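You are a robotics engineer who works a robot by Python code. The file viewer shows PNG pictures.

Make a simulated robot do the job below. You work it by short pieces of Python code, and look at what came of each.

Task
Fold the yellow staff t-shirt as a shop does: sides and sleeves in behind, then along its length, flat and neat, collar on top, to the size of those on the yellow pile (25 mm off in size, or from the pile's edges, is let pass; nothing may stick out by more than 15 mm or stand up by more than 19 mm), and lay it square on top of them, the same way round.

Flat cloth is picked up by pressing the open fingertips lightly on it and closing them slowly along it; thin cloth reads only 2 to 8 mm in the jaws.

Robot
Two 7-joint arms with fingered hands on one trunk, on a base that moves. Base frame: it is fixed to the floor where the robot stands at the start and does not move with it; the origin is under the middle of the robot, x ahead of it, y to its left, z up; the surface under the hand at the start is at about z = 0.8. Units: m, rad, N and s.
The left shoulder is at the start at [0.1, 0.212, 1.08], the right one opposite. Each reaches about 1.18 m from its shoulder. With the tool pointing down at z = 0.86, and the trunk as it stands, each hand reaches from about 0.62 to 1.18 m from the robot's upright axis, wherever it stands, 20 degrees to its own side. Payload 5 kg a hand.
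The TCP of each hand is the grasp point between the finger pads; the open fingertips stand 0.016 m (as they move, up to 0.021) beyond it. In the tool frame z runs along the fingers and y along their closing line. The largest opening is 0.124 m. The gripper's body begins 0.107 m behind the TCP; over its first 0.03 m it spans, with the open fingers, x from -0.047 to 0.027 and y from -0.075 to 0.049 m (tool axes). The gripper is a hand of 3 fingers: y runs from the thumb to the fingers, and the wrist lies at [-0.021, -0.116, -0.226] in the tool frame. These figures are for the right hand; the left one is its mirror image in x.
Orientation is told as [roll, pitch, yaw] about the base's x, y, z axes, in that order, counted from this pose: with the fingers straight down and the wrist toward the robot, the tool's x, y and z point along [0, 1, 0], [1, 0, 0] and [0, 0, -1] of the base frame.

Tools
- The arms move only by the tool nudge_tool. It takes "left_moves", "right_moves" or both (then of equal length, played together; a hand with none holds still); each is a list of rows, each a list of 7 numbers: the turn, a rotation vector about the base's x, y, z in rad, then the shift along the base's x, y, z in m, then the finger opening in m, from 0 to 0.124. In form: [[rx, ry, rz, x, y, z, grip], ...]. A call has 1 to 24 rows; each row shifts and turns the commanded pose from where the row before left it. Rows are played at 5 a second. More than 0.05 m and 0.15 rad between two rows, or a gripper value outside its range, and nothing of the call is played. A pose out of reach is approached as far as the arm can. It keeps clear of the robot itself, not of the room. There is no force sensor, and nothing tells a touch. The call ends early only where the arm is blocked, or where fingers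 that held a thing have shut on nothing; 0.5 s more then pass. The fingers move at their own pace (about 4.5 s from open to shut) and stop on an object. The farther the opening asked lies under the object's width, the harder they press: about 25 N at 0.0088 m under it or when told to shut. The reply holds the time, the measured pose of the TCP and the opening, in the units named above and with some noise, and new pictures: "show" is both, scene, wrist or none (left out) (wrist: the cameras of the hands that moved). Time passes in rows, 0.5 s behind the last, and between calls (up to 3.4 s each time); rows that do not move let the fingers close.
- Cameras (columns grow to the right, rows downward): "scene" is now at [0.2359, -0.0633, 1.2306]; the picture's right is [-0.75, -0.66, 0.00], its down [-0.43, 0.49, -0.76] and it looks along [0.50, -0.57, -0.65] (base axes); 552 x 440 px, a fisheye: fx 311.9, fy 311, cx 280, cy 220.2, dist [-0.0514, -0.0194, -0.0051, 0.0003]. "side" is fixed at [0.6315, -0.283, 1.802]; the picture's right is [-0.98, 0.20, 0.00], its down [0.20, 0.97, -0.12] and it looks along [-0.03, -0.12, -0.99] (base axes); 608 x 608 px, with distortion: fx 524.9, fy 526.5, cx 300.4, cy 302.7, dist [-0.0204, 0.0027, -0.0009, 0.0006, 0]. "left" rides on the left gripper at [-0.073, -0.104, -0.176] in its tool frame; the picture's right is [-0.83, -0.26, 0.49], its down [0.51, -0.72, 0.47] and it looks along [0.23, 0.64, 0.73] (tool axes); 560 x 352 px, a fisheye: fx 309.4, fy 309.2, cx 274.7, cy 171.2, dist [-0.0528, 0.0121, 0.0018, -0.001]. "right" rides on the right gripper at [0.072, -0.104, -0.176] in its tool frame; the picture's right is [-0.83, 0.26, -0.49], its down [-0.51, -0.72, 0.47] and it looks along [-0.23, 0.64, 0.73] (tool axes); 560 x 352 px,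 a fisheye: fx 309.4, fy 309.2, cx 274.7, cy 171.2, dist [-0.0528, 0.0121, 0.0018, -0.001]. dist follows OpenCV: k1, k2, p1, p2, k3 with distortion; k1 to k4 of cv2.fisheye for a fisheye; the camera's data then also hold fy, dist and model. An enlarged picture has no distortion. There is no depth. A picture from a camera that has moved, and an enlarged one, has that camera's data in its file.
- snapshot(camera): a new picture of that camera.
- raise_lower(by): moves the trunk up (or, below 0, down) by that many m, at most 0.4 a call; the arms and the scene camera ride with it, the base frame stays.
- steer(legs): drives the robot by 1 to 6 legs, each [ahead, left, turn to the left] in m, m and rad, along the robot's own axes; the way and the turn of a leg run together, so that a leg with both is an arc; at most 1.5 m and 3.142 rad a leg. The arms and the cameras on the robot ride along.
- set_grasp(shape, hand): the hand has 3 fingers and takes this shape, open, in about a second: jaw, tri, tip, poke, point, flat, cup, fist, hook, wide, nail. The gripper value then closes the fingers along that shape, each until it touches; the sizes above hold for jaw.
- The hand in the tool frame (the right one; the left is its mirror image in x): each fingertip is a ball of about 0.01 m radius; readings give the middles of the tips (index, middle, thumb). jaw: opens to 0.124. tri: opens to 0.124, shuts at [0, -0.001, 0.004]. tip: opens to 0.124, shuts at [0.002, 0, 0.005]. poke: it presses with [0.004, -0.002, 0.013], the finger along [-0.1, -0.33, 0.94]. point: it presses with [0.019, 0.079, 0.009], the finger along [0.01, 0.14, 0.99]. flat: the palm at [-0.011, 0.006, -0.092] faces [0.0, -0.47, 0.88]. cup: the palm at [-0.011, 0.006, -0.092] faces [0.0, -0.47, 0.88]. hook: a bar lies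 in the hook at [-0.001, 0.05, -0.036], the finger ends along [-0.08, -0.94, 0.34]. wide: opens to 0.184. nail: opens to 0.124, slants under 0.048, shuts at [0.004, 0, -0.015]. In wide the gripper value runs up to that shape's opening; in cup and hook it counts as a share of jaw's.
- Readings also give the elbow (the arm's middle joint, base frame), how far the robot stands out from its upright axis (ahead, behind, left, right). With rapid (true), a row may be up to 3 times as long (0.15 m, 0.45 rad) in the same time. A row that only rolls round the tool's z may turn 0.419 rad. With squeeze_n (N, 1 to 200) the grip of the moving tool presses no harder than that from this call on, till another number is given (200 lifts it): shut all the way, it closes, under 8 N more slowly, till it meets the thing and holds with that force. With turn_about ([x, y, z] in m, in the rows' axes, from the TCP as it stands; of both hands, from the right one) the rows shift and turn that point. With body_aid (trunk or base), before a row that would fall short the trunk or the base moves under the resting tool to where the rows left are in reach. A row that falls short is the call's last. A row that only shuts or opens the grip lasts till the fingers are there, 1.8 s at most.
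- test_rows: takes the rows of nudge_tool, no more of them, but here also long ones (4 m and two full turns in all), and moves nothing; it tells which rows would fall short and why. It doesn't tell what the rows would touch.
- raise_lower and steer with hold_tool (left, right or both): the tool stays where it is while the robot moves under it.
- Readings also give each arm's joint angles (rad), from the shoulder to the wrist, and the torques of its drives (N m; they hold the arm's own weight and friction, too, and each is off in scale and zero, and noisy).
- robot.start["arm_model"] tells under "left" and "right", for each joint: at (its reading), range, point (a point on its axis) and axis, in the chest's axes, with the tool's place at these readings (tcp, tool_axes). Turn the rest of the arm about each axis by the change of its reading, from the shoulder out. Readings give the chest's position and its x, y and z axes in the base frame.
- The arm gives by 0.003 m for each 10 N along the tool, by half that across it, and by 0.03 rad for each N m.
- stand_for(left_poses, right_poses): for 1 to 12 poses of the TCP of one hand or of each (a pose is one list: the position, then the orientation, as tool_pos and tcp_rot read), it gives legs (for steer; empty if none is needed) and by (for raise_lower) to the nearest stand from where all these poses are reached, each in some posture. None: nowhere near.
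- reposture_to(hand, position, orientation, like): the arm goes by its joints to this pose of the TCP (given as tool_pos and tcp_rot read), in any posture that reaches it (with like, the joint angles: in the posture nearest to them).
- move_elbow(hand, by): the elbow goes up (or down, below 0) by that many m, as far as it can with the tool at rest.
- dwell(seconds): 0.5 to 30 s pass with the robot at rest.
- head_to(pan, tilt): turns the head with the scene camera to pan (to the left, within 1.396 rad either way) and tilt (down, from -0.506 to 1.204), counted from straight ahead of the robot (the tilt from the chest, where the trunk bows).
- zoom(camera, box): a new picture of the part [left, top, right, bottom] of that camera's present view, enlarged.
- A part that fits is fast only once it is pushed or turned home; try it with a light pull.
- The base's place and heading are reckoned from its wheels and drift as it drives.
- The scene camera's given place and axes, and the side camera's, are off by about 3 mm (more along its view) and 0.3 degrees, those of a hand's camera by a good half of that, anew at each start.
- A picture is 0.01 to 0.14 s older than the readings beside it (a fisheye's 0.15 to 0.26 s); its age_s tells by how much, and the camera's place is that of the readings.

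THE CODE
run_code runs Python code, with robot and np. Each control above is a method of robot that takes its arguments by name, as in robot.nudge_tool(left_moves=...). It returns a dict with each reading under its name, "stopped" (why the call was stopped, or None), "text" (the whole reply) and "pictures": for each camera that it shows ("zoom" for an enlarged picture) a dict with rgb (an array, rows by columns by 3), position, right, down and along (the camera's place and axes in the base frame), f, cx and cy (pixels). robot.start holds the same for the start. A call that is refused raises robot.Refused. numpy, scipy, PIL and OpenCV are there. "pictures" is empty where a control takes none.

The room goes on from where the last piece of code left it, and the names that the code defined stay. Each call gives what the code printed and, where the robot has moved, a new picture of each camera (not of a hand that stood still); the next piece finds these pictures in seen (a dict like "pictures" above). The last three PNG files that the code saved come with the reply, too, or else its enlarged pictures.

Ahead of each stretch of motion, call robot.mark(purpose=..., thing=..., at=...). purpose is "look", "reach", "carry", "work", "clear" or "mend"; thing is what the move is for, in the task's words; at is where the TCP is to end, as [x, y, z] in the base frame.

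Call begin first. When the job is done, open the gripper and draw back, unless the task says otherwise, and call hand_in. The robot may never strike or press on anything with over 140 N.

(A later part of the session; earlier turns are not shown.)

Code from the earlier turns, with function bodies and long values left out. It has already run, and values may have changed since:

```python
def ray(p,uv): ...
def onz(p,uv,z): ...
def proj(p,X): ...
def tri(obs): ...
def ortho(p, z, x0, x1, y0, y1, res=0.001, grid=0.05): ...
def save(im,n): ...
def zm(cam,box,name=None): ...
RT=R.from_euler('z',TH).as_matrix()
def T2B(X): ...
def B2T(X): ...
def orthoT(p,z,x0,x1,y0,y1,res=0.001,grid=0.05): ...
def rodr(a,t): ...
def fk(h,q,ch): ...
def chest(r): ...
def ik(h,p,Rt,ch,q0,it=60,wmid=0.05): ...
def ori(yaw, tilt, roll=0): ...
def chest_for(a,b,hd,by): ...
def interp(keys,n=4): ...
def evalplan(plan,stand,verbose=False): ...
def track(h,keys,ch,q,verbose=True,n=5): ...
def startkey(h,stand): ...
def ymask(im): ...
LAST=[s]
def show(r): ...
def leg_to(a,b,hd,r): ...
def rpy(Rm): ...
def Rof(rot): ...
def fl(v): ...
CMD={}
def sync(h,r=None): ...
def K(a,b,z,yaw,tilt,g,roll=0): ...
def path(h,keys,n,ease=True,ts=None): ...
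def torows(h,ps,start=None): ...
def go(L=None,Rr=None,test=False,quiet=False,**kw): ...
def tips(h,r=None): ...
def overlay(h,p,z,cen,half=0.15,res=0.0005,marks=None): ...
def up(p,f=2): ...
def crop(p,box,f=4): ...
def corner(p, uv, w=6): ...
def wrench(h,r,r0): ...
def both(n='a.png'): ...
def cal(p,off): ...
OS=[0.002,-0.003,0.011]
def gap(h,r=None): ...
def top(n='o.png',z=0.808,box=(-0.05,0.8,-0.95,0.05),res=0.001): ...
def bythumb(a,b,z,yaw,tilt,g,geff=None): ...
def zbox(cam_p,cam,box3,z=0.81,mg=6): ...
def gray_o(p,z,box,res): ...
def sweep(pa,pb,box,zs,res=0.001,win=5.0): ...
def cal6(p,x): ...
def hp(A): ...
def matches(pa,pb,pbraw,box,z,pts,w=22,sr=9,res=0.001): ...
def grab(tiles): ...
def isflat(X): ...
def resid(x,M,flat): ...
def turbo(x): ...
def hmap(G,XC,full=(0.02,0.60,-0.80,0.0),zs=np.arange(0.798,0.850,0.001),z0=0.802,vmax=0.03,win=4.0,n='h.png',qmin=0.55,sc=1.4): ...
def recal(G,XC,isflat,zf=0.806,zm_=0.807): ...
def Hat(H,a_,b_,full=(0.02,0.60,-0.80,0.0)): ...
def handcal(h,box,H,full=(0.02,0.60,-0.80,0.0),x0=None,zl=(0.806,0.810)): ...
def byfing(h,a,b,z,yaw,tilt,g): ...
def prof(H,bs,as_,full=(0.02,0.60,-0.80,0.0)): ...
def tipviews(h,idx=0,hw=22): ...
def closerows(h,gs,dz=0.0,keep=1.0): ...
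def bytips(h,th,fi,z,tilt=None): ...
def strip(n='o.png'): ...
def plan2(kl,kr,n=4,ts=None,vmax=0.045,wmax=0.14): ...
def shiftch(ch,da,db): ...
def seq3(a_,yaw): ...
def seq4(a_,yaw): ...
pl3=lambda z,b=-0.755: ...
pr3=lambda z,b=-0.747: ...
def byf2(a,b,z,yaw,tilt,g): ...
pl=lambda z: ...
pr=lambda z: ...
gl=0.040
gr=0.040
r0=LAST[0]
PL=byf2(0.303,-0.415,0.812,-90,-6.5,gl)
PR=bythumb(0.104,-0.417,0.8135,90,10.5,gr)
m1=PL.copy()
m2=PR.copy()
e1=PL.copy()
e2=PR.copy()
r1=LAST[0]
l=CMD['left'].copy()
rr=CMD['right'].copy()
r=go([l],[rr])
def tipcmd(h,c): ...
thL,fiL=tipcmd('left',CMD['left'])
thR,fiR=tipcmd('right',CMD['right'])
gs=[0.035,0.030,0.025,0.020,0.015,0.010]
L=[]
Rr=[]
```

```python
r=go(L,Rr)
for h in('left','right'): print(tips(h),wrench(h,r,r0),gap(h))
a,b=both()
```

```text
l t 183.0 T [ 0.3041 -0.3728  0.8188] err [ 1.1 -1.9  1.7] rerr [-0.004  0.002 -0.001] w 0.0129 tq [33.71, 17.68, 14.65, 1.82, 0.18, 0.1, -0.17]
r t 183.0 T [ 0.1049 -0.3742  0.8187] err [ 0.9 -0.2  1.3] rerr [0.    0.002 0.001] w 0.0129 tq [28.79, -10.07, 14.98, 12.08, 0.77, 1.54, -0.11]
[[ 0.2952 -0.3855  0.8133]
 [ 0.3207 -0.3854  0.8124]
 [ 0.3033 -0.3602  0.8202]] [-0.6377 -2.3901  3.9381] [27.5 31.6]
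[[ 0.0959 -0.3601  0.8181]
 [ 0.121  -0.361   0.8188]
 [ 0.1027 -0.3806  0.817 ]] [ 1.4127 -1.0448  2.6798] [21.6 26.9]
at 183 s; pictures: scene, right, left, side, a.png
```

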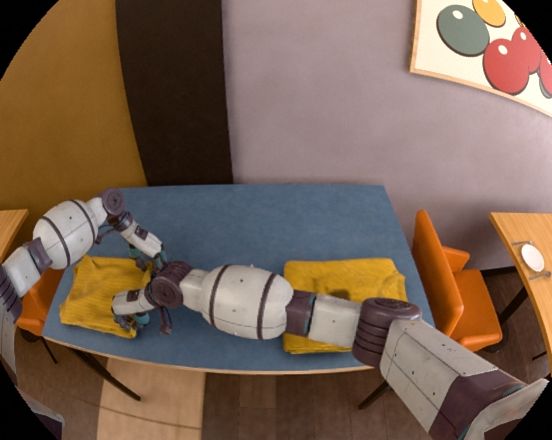

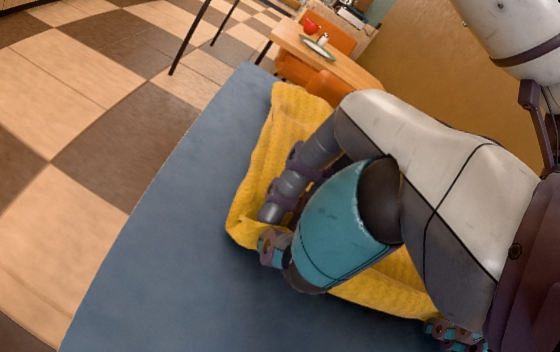

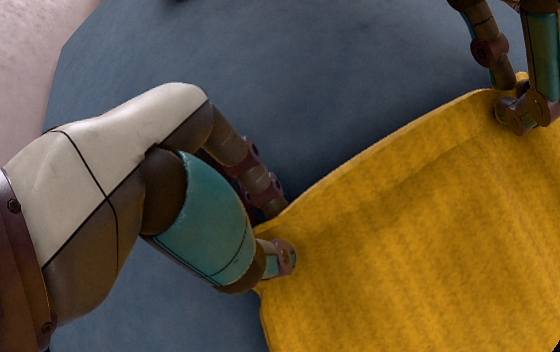

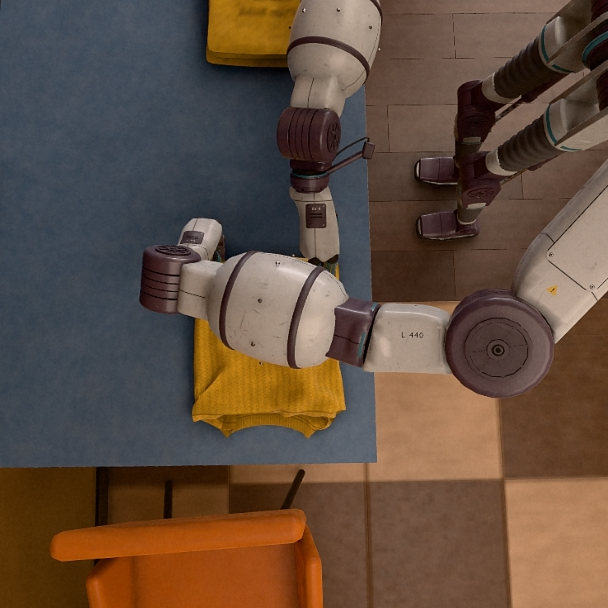

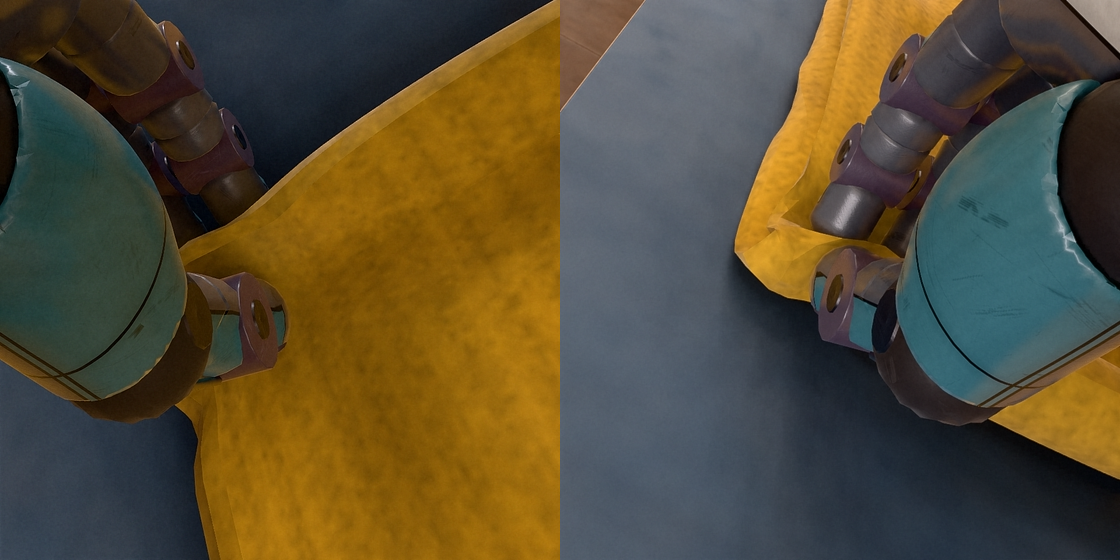

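```python
a=zm('left',[450,40,560,150]);b=zm('right',[215,185,315,285]);
save(np.hstack([a['rgb'],b['rgb']]),'a.png')
c=zm('scene',[100,285,170,355],'s.png')
print(LAST[0]['right_fingertips'],LAST[0]['left_fingertips'])
```

```text
[[0.009, 0.0133, 0.0046], [-0.0161, 0.0127, 0.0036], [0.0022, -0.0066, -0.0002]] [[-0.0089, 0.0135, 0.0028], [0.0166, 0.0136, 0.0036], [-0.0008, -0.0127, 0.0013]]
at 184 s; pictures: a.png, s.png
```

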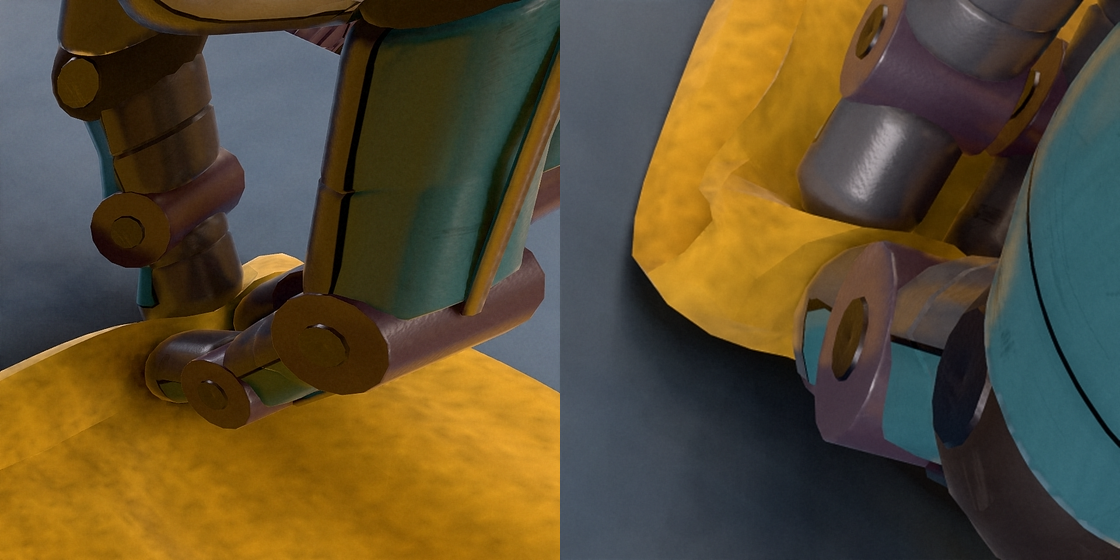

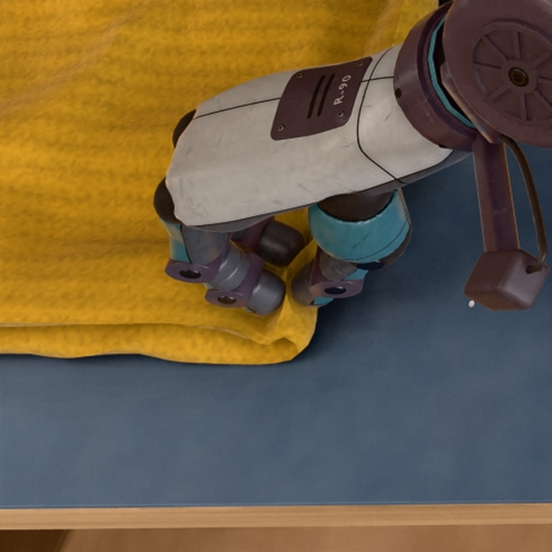

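```python
l=CMD['left'].copy();l[6]=0.0;l[2]-=0.0005;l[1]+=0.001
rr=CMD['right'].copy();rr[6]=0.0;rr[2]-=0.002
r=go([l,l,l],[rr,rr,rr])
for h in('left','right'): print(tips(h),wrench(h,r,r0),gap(h))
a=zm('left',[225,195,325,295]);b=zm('right',[215,185,315,285]);
save(np.hstack([a['rgb'],b['rgb']]),'a.png')
c=zm('scene',[100,285,170,355],'s.png')
```

```text
l t 184.8 T [ 0.3039 -0.3723  0.8193] err [ 0.9 -2.4  2.7] rerr [-0.002  0.002 -0.001] w 0.0051 tq [32.37, 17.8, 13.78, 1.04, -0.03, 0.16, -0.2]
r t 184.8 T [ 0.1047 -0.3739  0.8178] err [0.7 0.  2.4] rerr [0.002 0.002 0.002] w 0.0059 tq [28.37, -9.15, 13.75, 11.11, 0.63, 0.96, -0.11]
[[ 0.2961 -0.3832  0.8116]
 [ 0.3193 -0.3821  0.8126]
 [ 0.303  -0.3598  0.8187]] [-0.8572 -2.8431  6.1275] [25.4 28.3]
[[ 0.0964 -0.3628  0.8175]
 [ 0.1196 -0.3623  0.8167]
 [ 0.1036 -0.3811  0.8139]] [1.7251 0.042  4.2555] [20.  24.8]
at 185 s; pictures: scene, right, left, side, a.png, s.png
```

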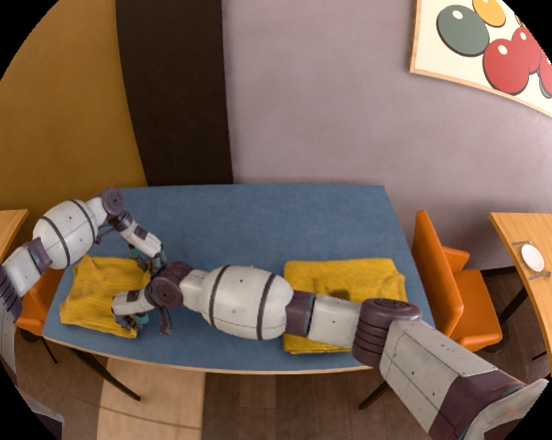

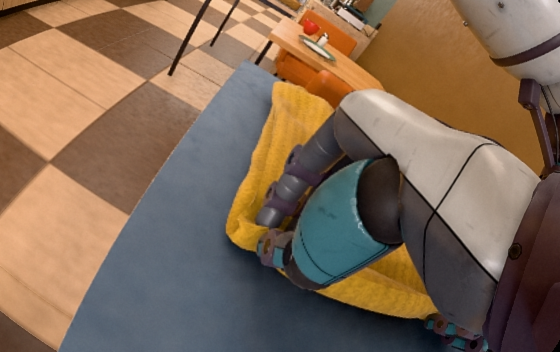

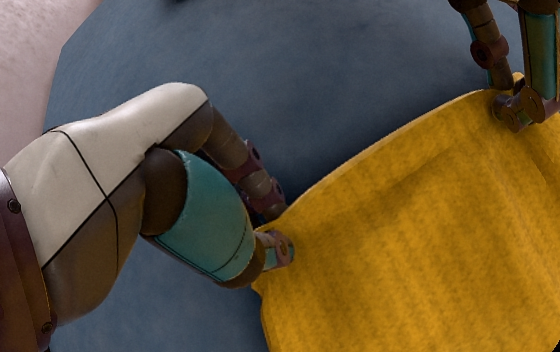

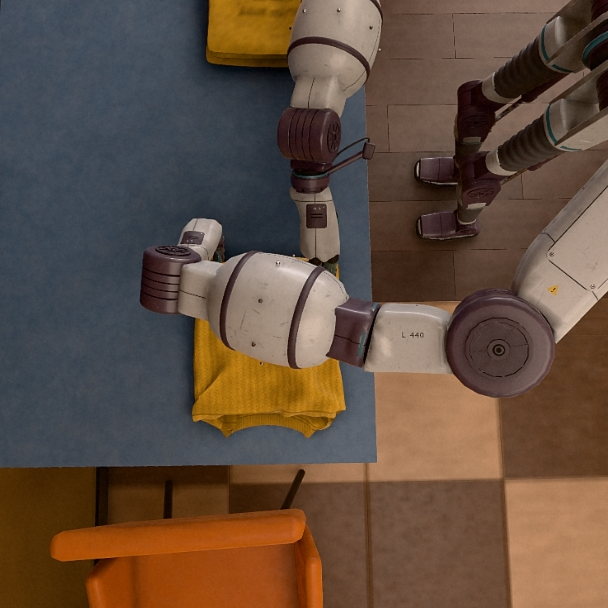

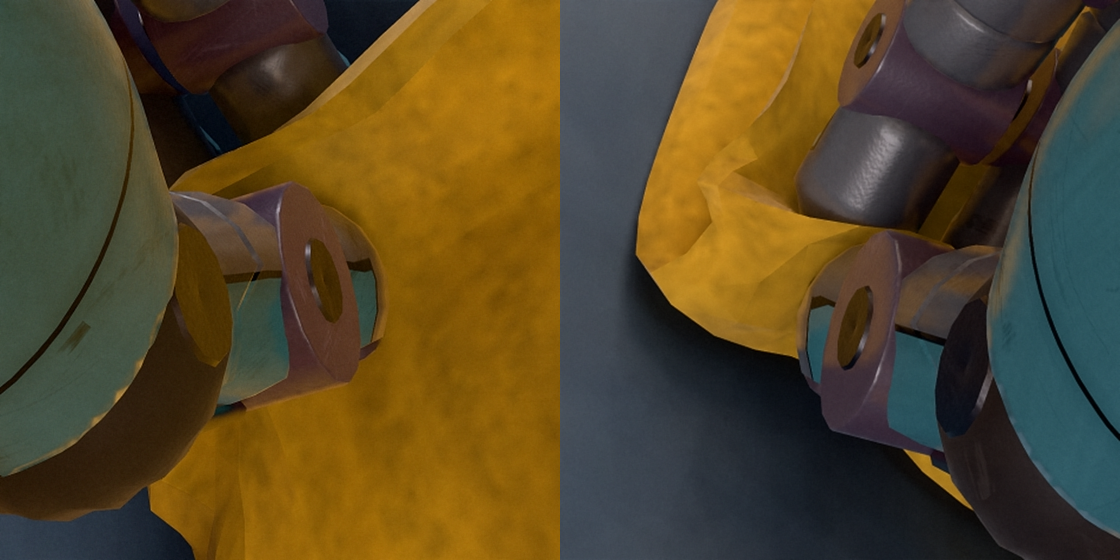

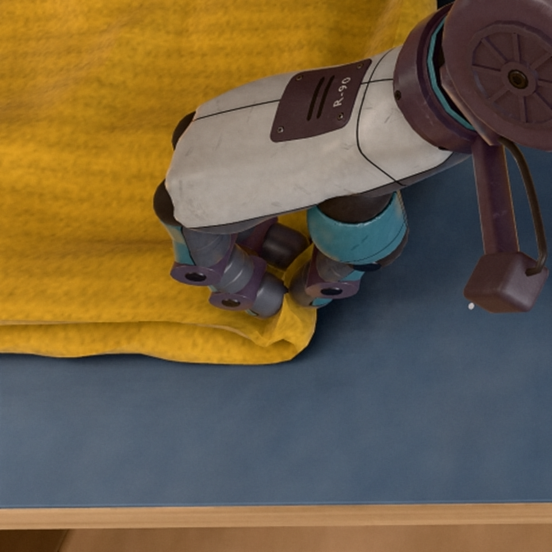

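```python
robot.mark(purpose='carry',thing='folded yellow staff t-shirt, onto the yellow pile',at=list(T2B([0.283,-0.80,0.885])))
cl=CMD['left'].copy();cr=CMD['right'].copy()
l=cl.copy();l[2]=0.875;l[4]=-10;l[1]=-0.372
rr=cr.copy();rr[2]=0.875;rr[4]=12;rr[1]=-0.374
L,Rr=plan2([l],[rr],n=6)
r=go(L,Rr)
for h in('left','right'): print(tips(h),wrench(h,r,r0),gap(h))
a=zm('left',[190,160,390,352]);b=zm('right',[170,160,370,352]);
save(np.hstack([a['rgb'],b['rgb']]),'a.png')
c=zm('scene',[50,220,190,360],'s.png')
```

```text
l t 186.7 T [ 0.3042 -0.3716  0.8749] err [ 1.2  0.4 -0.1] rerr [ 0.003 -0.003 -0.002] w 0.0043 tq [35.41, 14.75, 17.51, 2.99, 1.27, 0.17, -0.16]
r t 186.7 T [ 0.1055 -0.3741  0.8748] err [ 1.5 -0.1 -0.2] rerr [ 0.002 -0.002 -0.   ] w 0.0035 tq [31.06, -11.16, 16.72, 12.11, 0.89, 1.69, -0.08]
[[ 0.2956 -0.3824  0.8678]
 [ 0.3215 -0.3798  0.8678]
 [ 0.3029 -0.3579  0.8739]] [-0.7231  1.0185  0.4822] [26.3 29.4]
[[ 0.0975 -0.3625  0.8735]
 [ 0.1205 -0.3655  0.8736]
 [ 0.1055 -0.3802  0.8723]] [ 0.8504 -0.1323 -0.3049] [19.4 21. ]
at 187 s; pictures: scene, right, left, side, a.png, s.png
```

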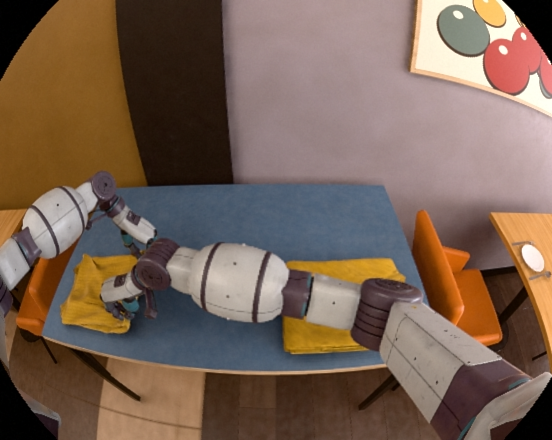

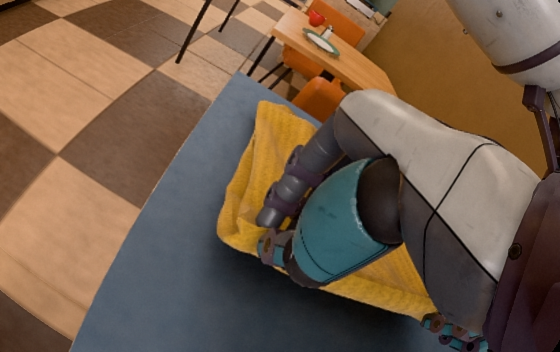

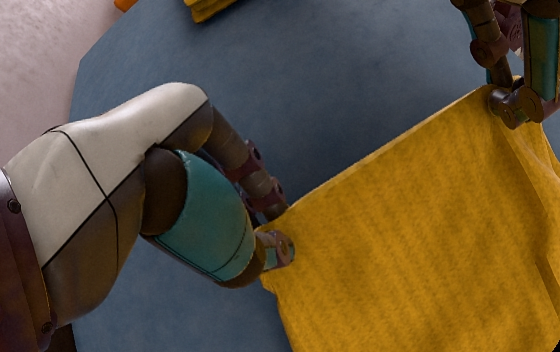

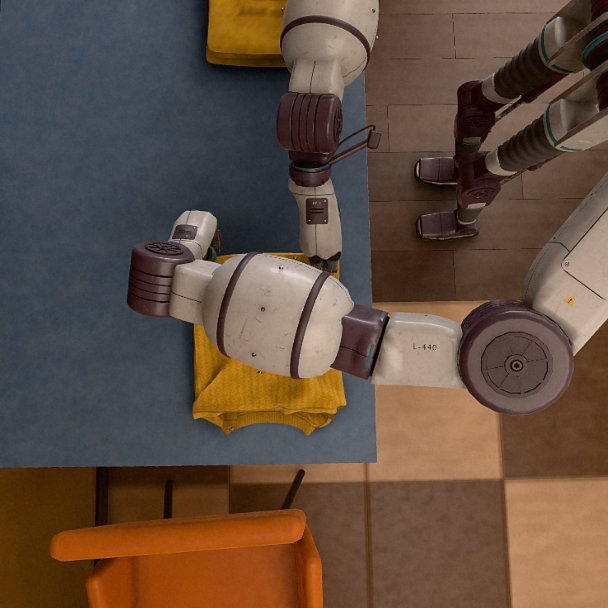

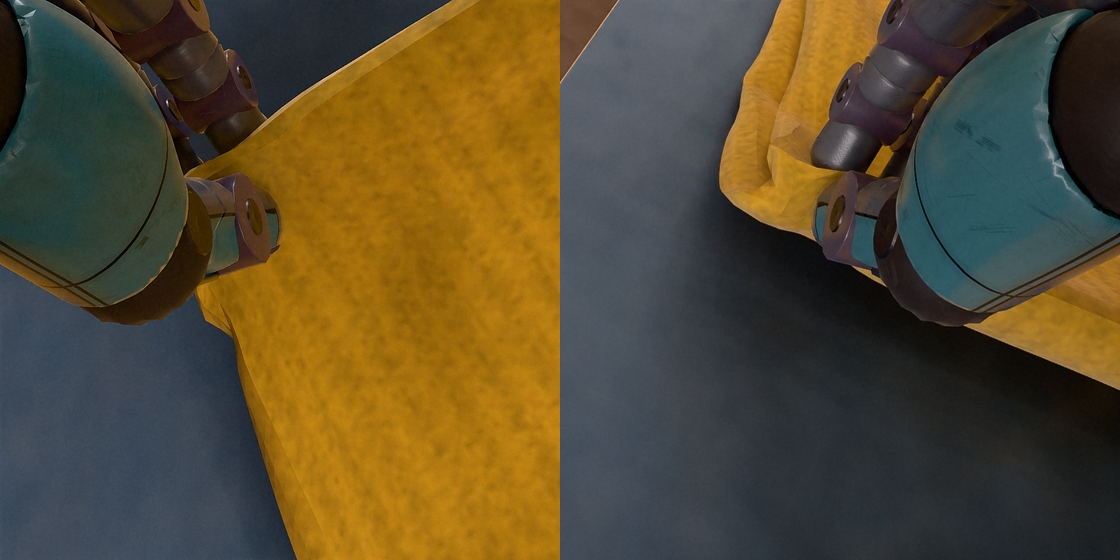

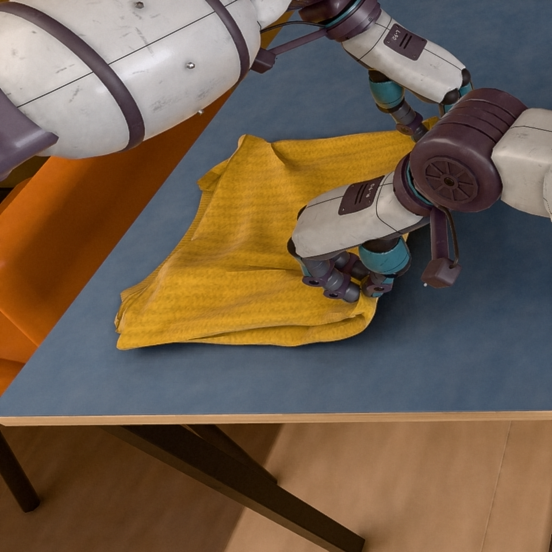

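```python
a=zm('left',[440,40,560,160]);b=zm('right',[205,175,305,275]);
save(np.hstack([a['rgb'],b['rgb']]),'a.png')
c=zm('scene',[90,280,160,350],'s.png')
```

```text
at 187 s; pictures: a.png, s.png
```

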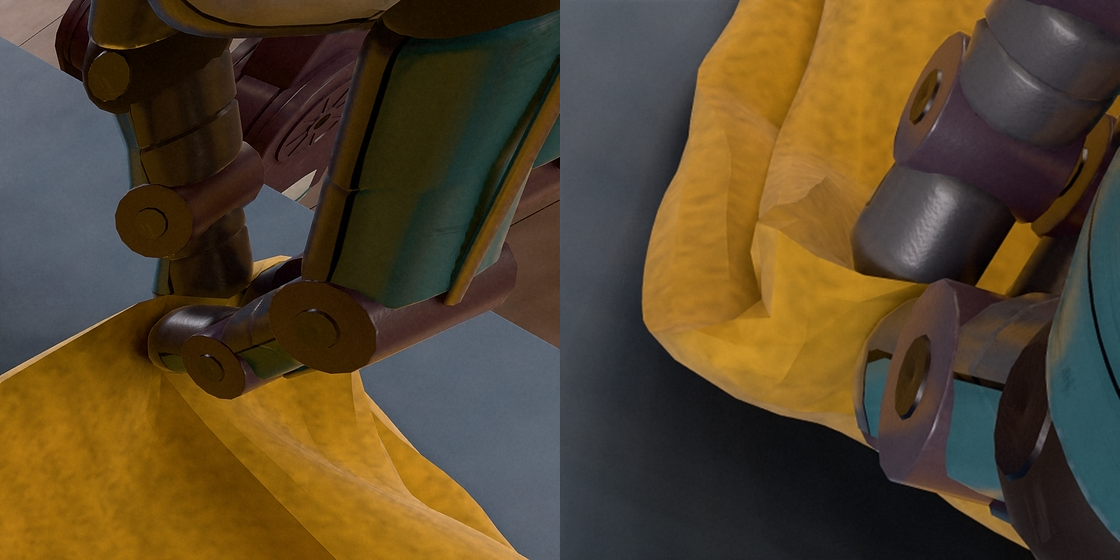

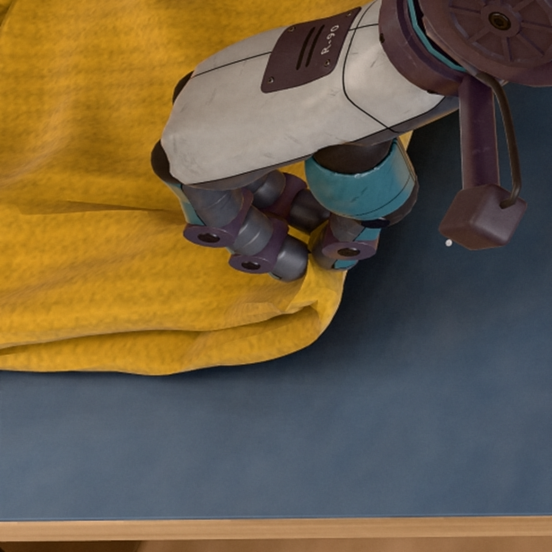

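```python
b0=zm('right',[205,175,305,275])
l=K(0.301,-0.395,1.02,-90,-5,0.0);rr=K(0.104,-0.397,1.02,90,6,0.0)
L,Rr=plan2([l],[rr],n=9)
r=go(L,Rr)
for h in('left','right'): print(tips(h),wrench(h,r,r0),gap(h))
b=zm('right',[205,175,305,275]);
save(np.hstack([b0['rgb'],b['rgb']]),'a.png')
c=zm('scene',[10,180,200,370],'s.png')
```

```text
l t 189.3 T [ 0.3022 -0.3952  1.0191] err [ 1.2 -0.2 -0.9] rerr [-0.     0.    -0.004] w 0.0043 tq [35.88, 13.93, 19.39, 2.74, 1.39, 0.27, -0.04]
r t 189.3 T [ 0.105  -0.3969  1.0194] err [ 1.   0.1 -0.6] rerr [ 0.001 -0.002 -0.003] w 0.0008 tq [34.36, -8.01, 19.25, 9.0, 0.68, 1.66, -0.04]
[[ 0.2936 -0.4066  1.0131]
 [ 0.3195 -0.4041  1.0127]
 [ 0.301  -0.3817  1.0169]] [-1.2872  1.5429 -0.9826] [26.3 29.4]
[[ 0.0945 -0.3859  1.015 ]
 [ 0.1216 -0.3909  1.0175]
 [ 0.1049 -0.4032  1.0175]] [-2.6366  3.2859 -3.5082] [20.4 20.7]
at 190 s; pictures: scene, right, left, side, a.png, s.png
```

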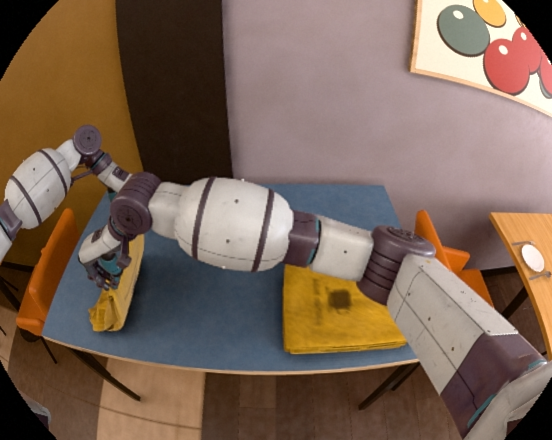

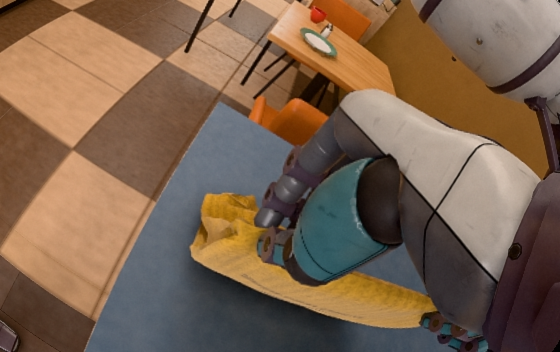

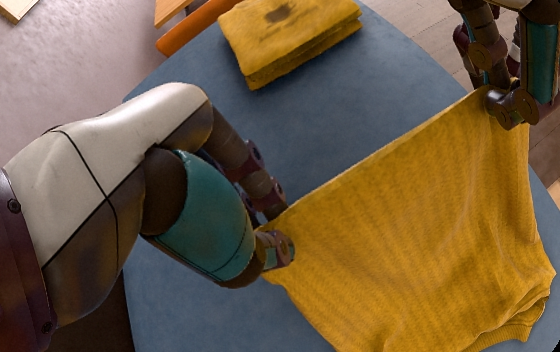

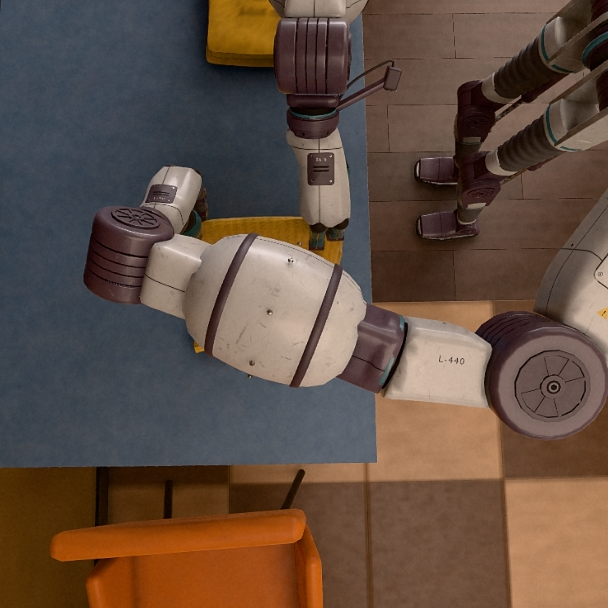

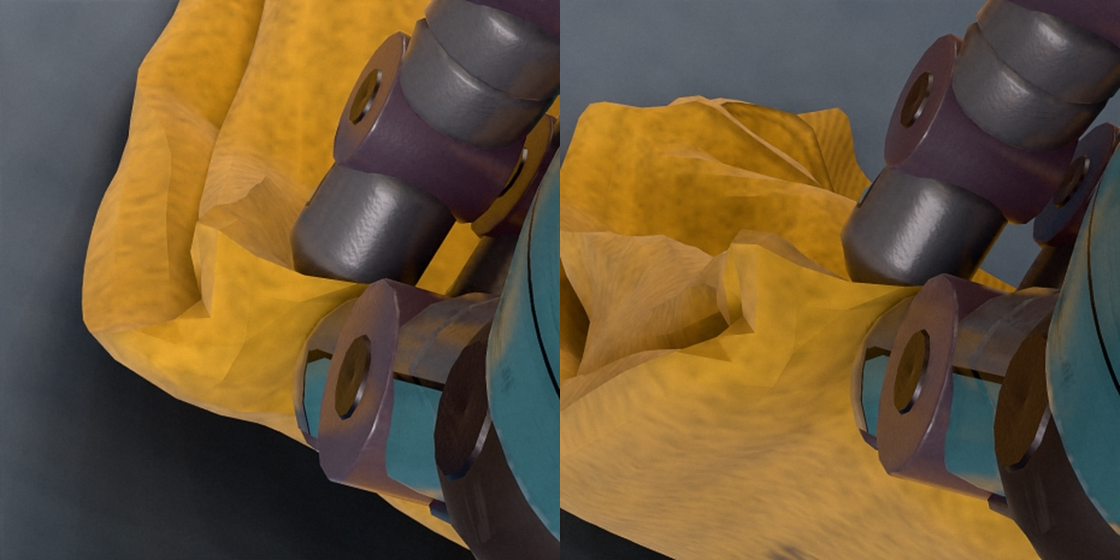

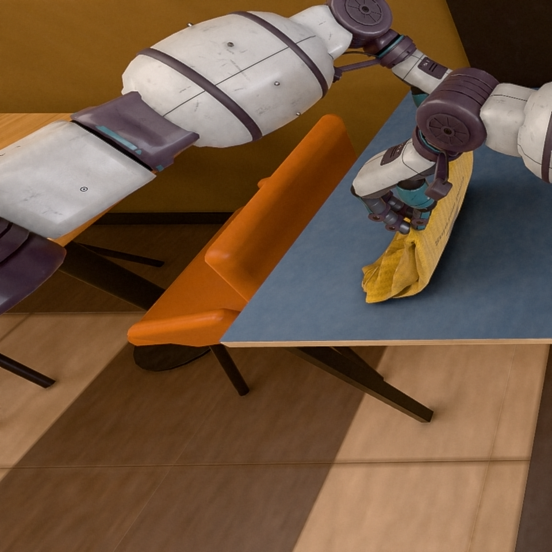

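```python
a=zm('left',[440,40,560,160]);b=zm('left',[400,180,560,352]);
save(a['rgb'],'a.png');save(b['rgb'],'b.png')
c=zm('scene',[75,255,155,335],'s.png')
print(LAST[0]['right_fingertips'])
```

```text
[[0.0105, 0.0104, 0.0055], [-0.0166, 0.0058, 0.0026], [0.0, -0.0065, 0.0012]]
at 191 s; pictures: a.png, b.png, s.png
```

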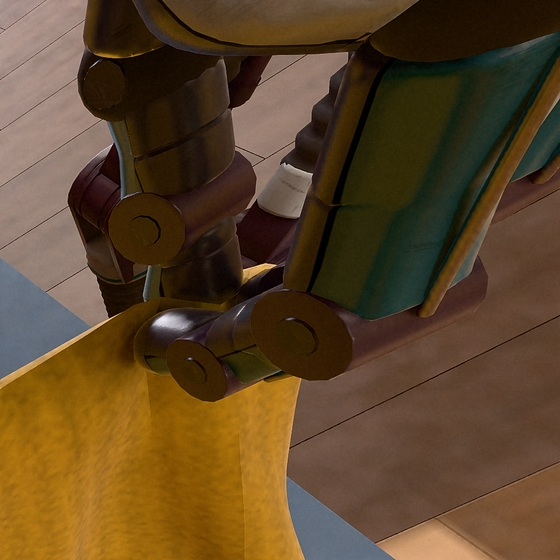

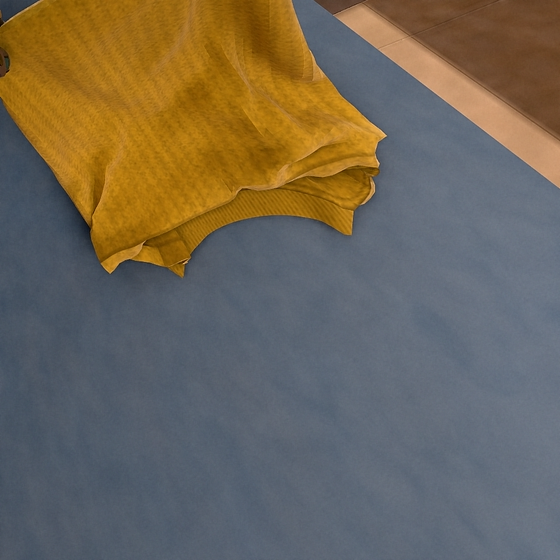

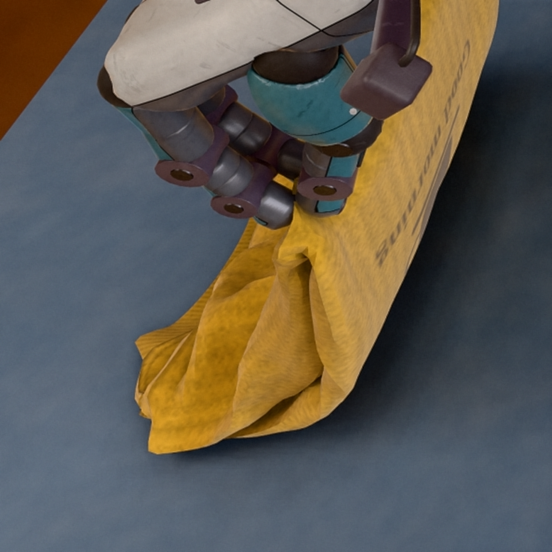

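```python
def KK(b,z,tl,tr,da=-0.019,span=0.197):
    c=0.2025+da
    return K(c+span/2,b,z,-90,tl,0.0),K(c-span/2,b-0.001,z,90,tr,0.0)
W=[KK(-0.45,1.13,0,0,-0.005),KK(-0.58,1.225,0,0,-0.012),KK(-0.8,1.24,0,0),KK(-1.05,1.235,0,0),KK(-1.19,1.21,0,0),KK(-1.18,1.17,0,0),KK(-1.13,1.135,5,-5),KK(-1.07,1.095,10,-10),KK(-0.93,0.985,22,-22),KK(-0.81,0.885,35,-35)]
L=[w[0] for w in W];Rr=[w[1] for w in W]
t=go(L,Rr,test=True)
```

```text
left 10 max step [0.25  0.227]
right 10 max step [0.25  0.227]
every row is in reach
left fingertips at the last pose, as now bent (base frame): [[0.639, -0.944, 0.887], [0.665, -0.947, 0.886], [0.651, -0.924, 0.875]]
right fingertips at the last pose, as now bent (base frame): [[0.45, -0.89, 0.875], [0.472, -0.896, 0.879], [0.454, -0.903, 0.887]]
at 191 s; pictures: scene, side
```

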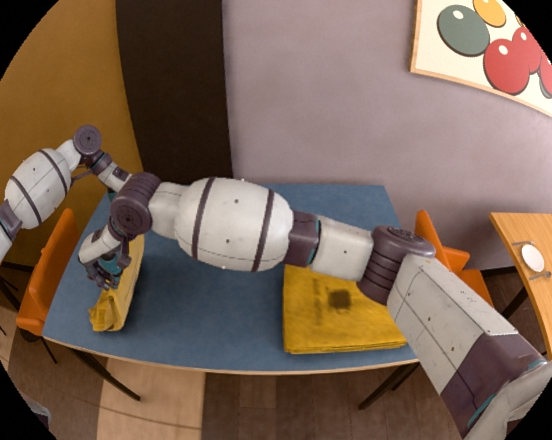

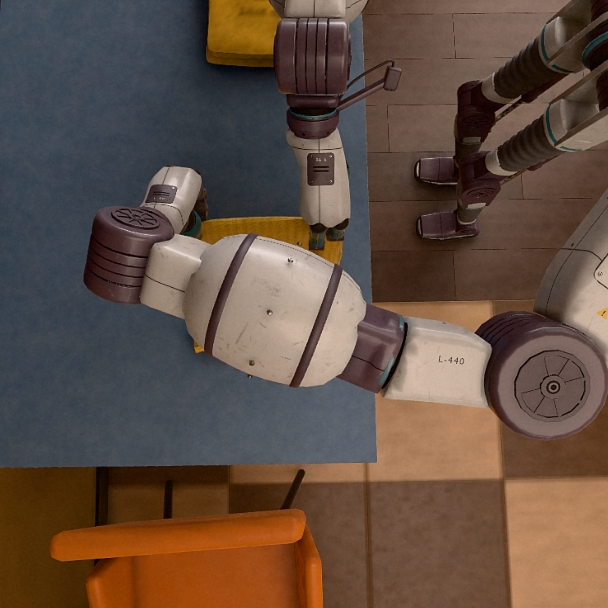

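```python
L,Rr=plan2([W[0][0],W[1][0]],[W[0][1],W[1][1]],n=14)
r=go(L,Rr)
for h in('left','right'): print(tips(h),gap(h))
a=zm('left',[440,40,560,160]);b=zm('right',[205,175,305,275]);
save(np.hstack([a['rgb'],b['rgb']]),'a.png')
c=zm('scene',[80,100,340,360],'s.png')
```

```text
l t 194.2 T [ 0.2903 -0.5808  1.2245] err [ 1.3 -0.8 -0.5] rerr [-0.002  0.003 -0.006] w 0.0043 tq [38.82, 5.72, 18.83, 1.02, 1.26, 0.85, -0.08]
r t 194.2 T [ 0.0934 -0.5812  1.2245] err [ 1.4 -0.2 -0.5] rerr [ 0.     0.    -0.001] w 0.0008 tq [35.13, -1.32, 18.41, 2.61, 0.53, 1.56, -0.03]
[[ 0.2817 -0.5927  1.2195]
 [ 0.3076 -0.5903  1.2189]
 [ 0.2894 -0.5686  1.2216]] [25.4 28.4]
[[ 0.0848 -0.571   1.2194]
 [ 0.1087 -0.5746  1.2207]
 [ 0.0934 -0.5877  1.2233]] [19.2 20.3]
at 195 s; pictures: scene, right, left, side, a.png, s.png
```

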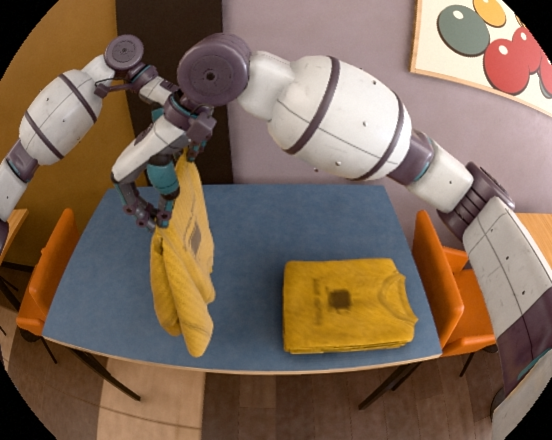

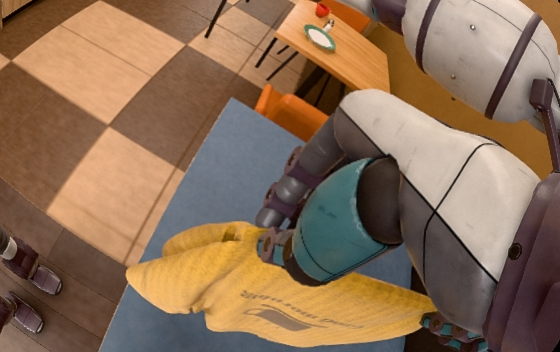

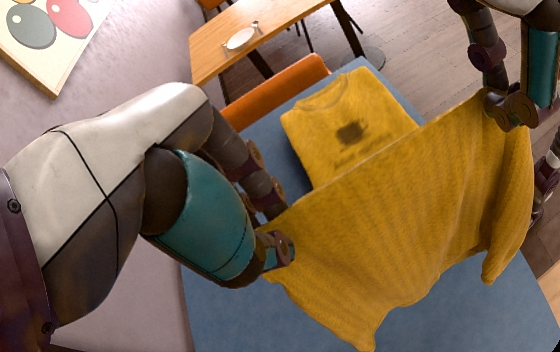

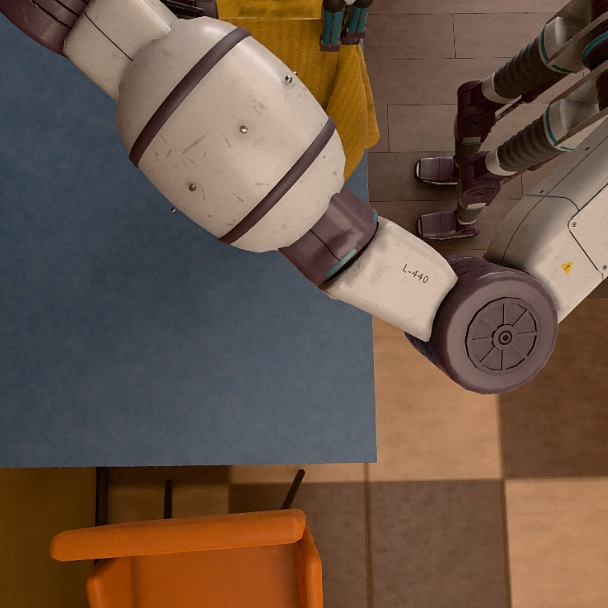

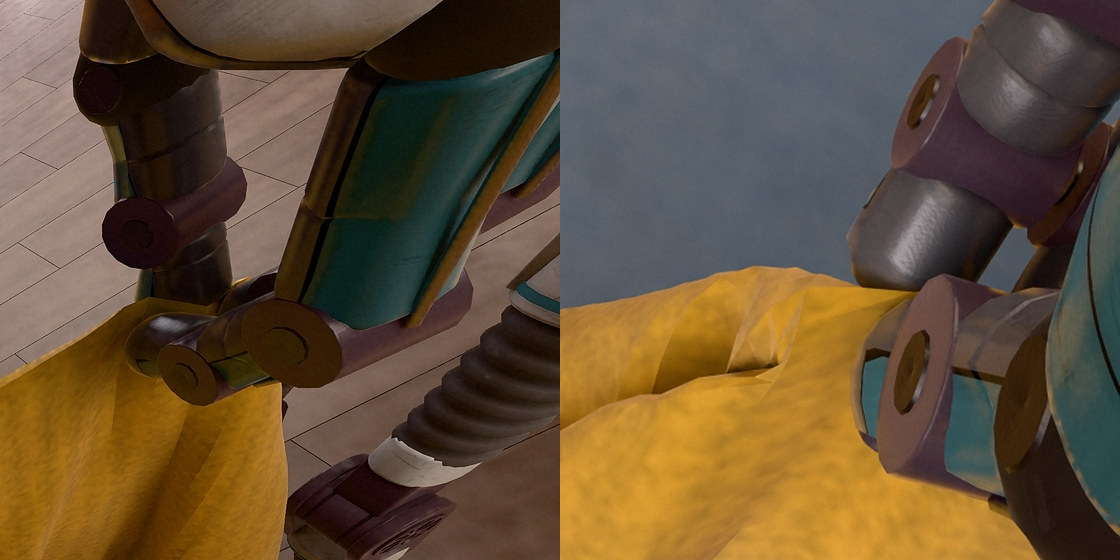

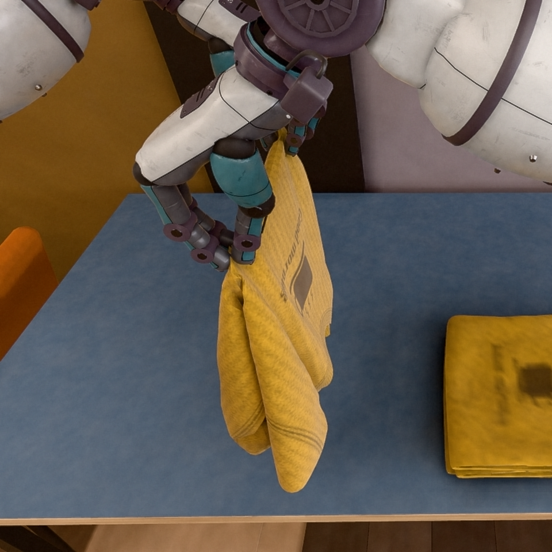

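```python
pR=zm('right',[100,170,300,352],'a.png');pL=zm('left',[330,120,560,352],'b.png');pC=zm('scene',[115,210,265,360],'s.png')
```

```text
at 197 s; pictures: a.png, b.png, s.png
```

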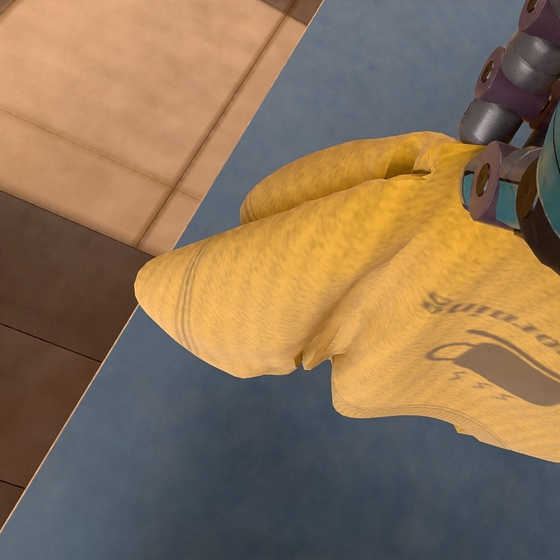

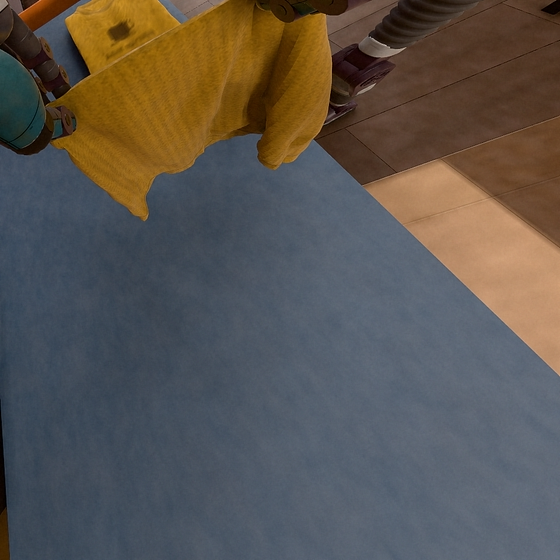

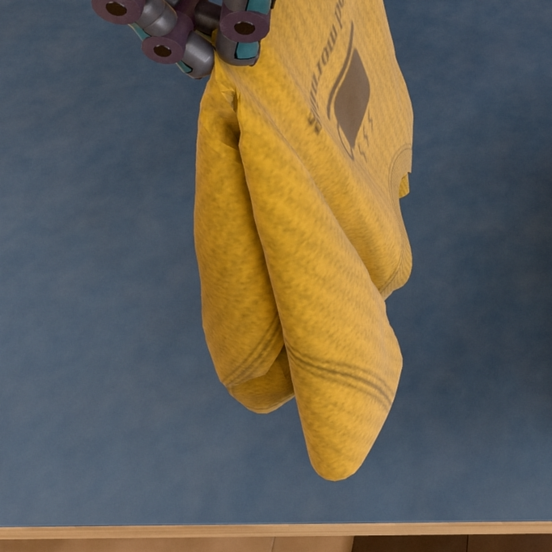

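```python
pS=zm('side',[230,0,430,200],'a.png');pR2=zm('right',[200,170,440,352],'b.png');pL2=zm('left',[240,160,440,352],'s.png')
```

```text
at 197 s; pictures: a.png, b.png, s.png
```

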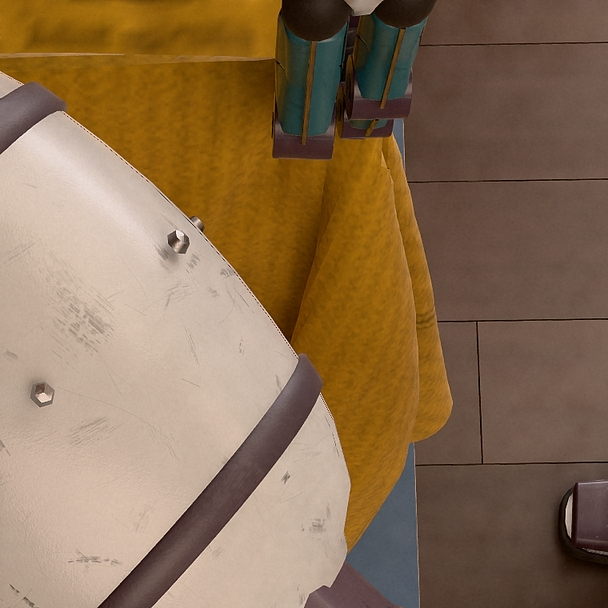

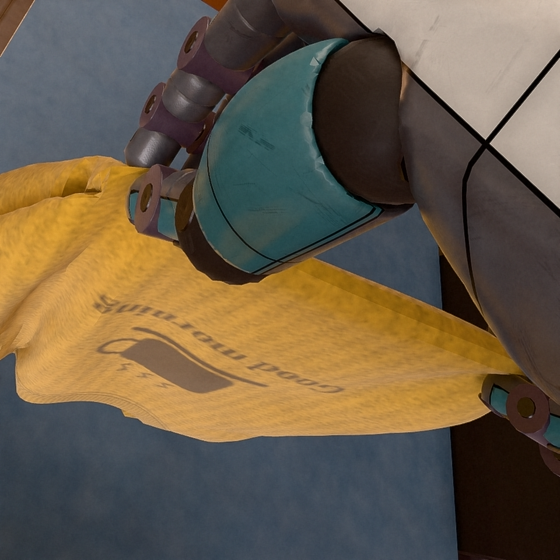

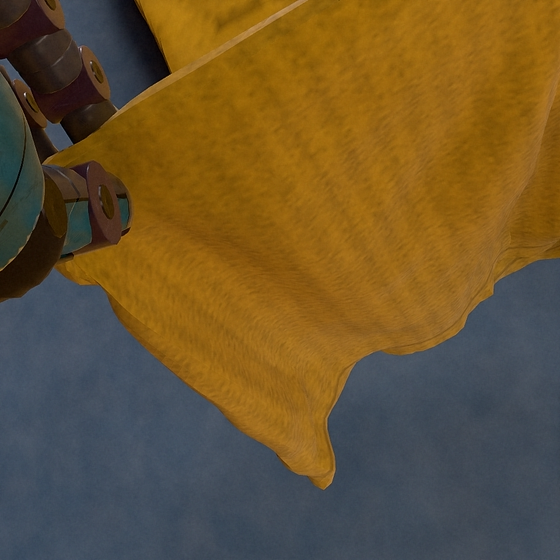

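```python
def t3(*ob):
    try: return tri(ob)
    except Exception as e: return tri(*ob)
pSc=cal(pS,OS)
for name,ob in dict(tip=[(pR,(137,285)),(pC,(335,478)),(pSc,(450,415))],
   stitch=[(pR,(195,250)),(pC,(320,370)),(pSc,(436,316))],
   hemn=[(pR,(241,215)),(pC,(260,412)),(pL,(272,168))],
   shoulder=[(pR,(243,378)),(pC,(402,360))],
   col1=[(pR,(345,415)),(pC,(408,278))]).items():
    try:
        X=t3(*ob);print(name,X if not isinstance(X,tuple) else X, B2T(X[0] if isinstance(X,tuple) else X))
    except Exception as e: print(name,e)
```

```text
tip (array([ 0.4119, -0.6694,  0.8959]), [array([ -9.4, -12.7]), array([10.1, -8.3]), array([-6.7,  3.5])]) [-0.0009 -0.5964  0.8959]
stitch (array([ 0.4328, -0.6751,  1.01  ]), [array([-15.2,   2. ]), array([-0.2, -9.6]), array([-2.6,  7. ])]) [ 0.0207 -0.5981  1.01  ]
hemn (array([ 0.5028, -0.591 ,  0.8036]), [array([28.5,  8. ]), array([ 9.7, 10.6]), array([13.1, -1.9])]) [ 0.0735 -0.5021  0.8036]
shoulder (array([ 0.5098, -0.71  ,  0.8524]), [array([ 1.2, -5.7]), array([ 4.6, -1. ])]) [ 0.103  -0.6177  0.8524]
col1 (array([ 0.5926, -0.7197,  0.8426]), [array([ 0.9, -9.3]), array([ 6.9, -1.9])]) [ 0.186  -0.6115  0.8426]
at 197 s; pictures: none, as the robot has not moved
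```

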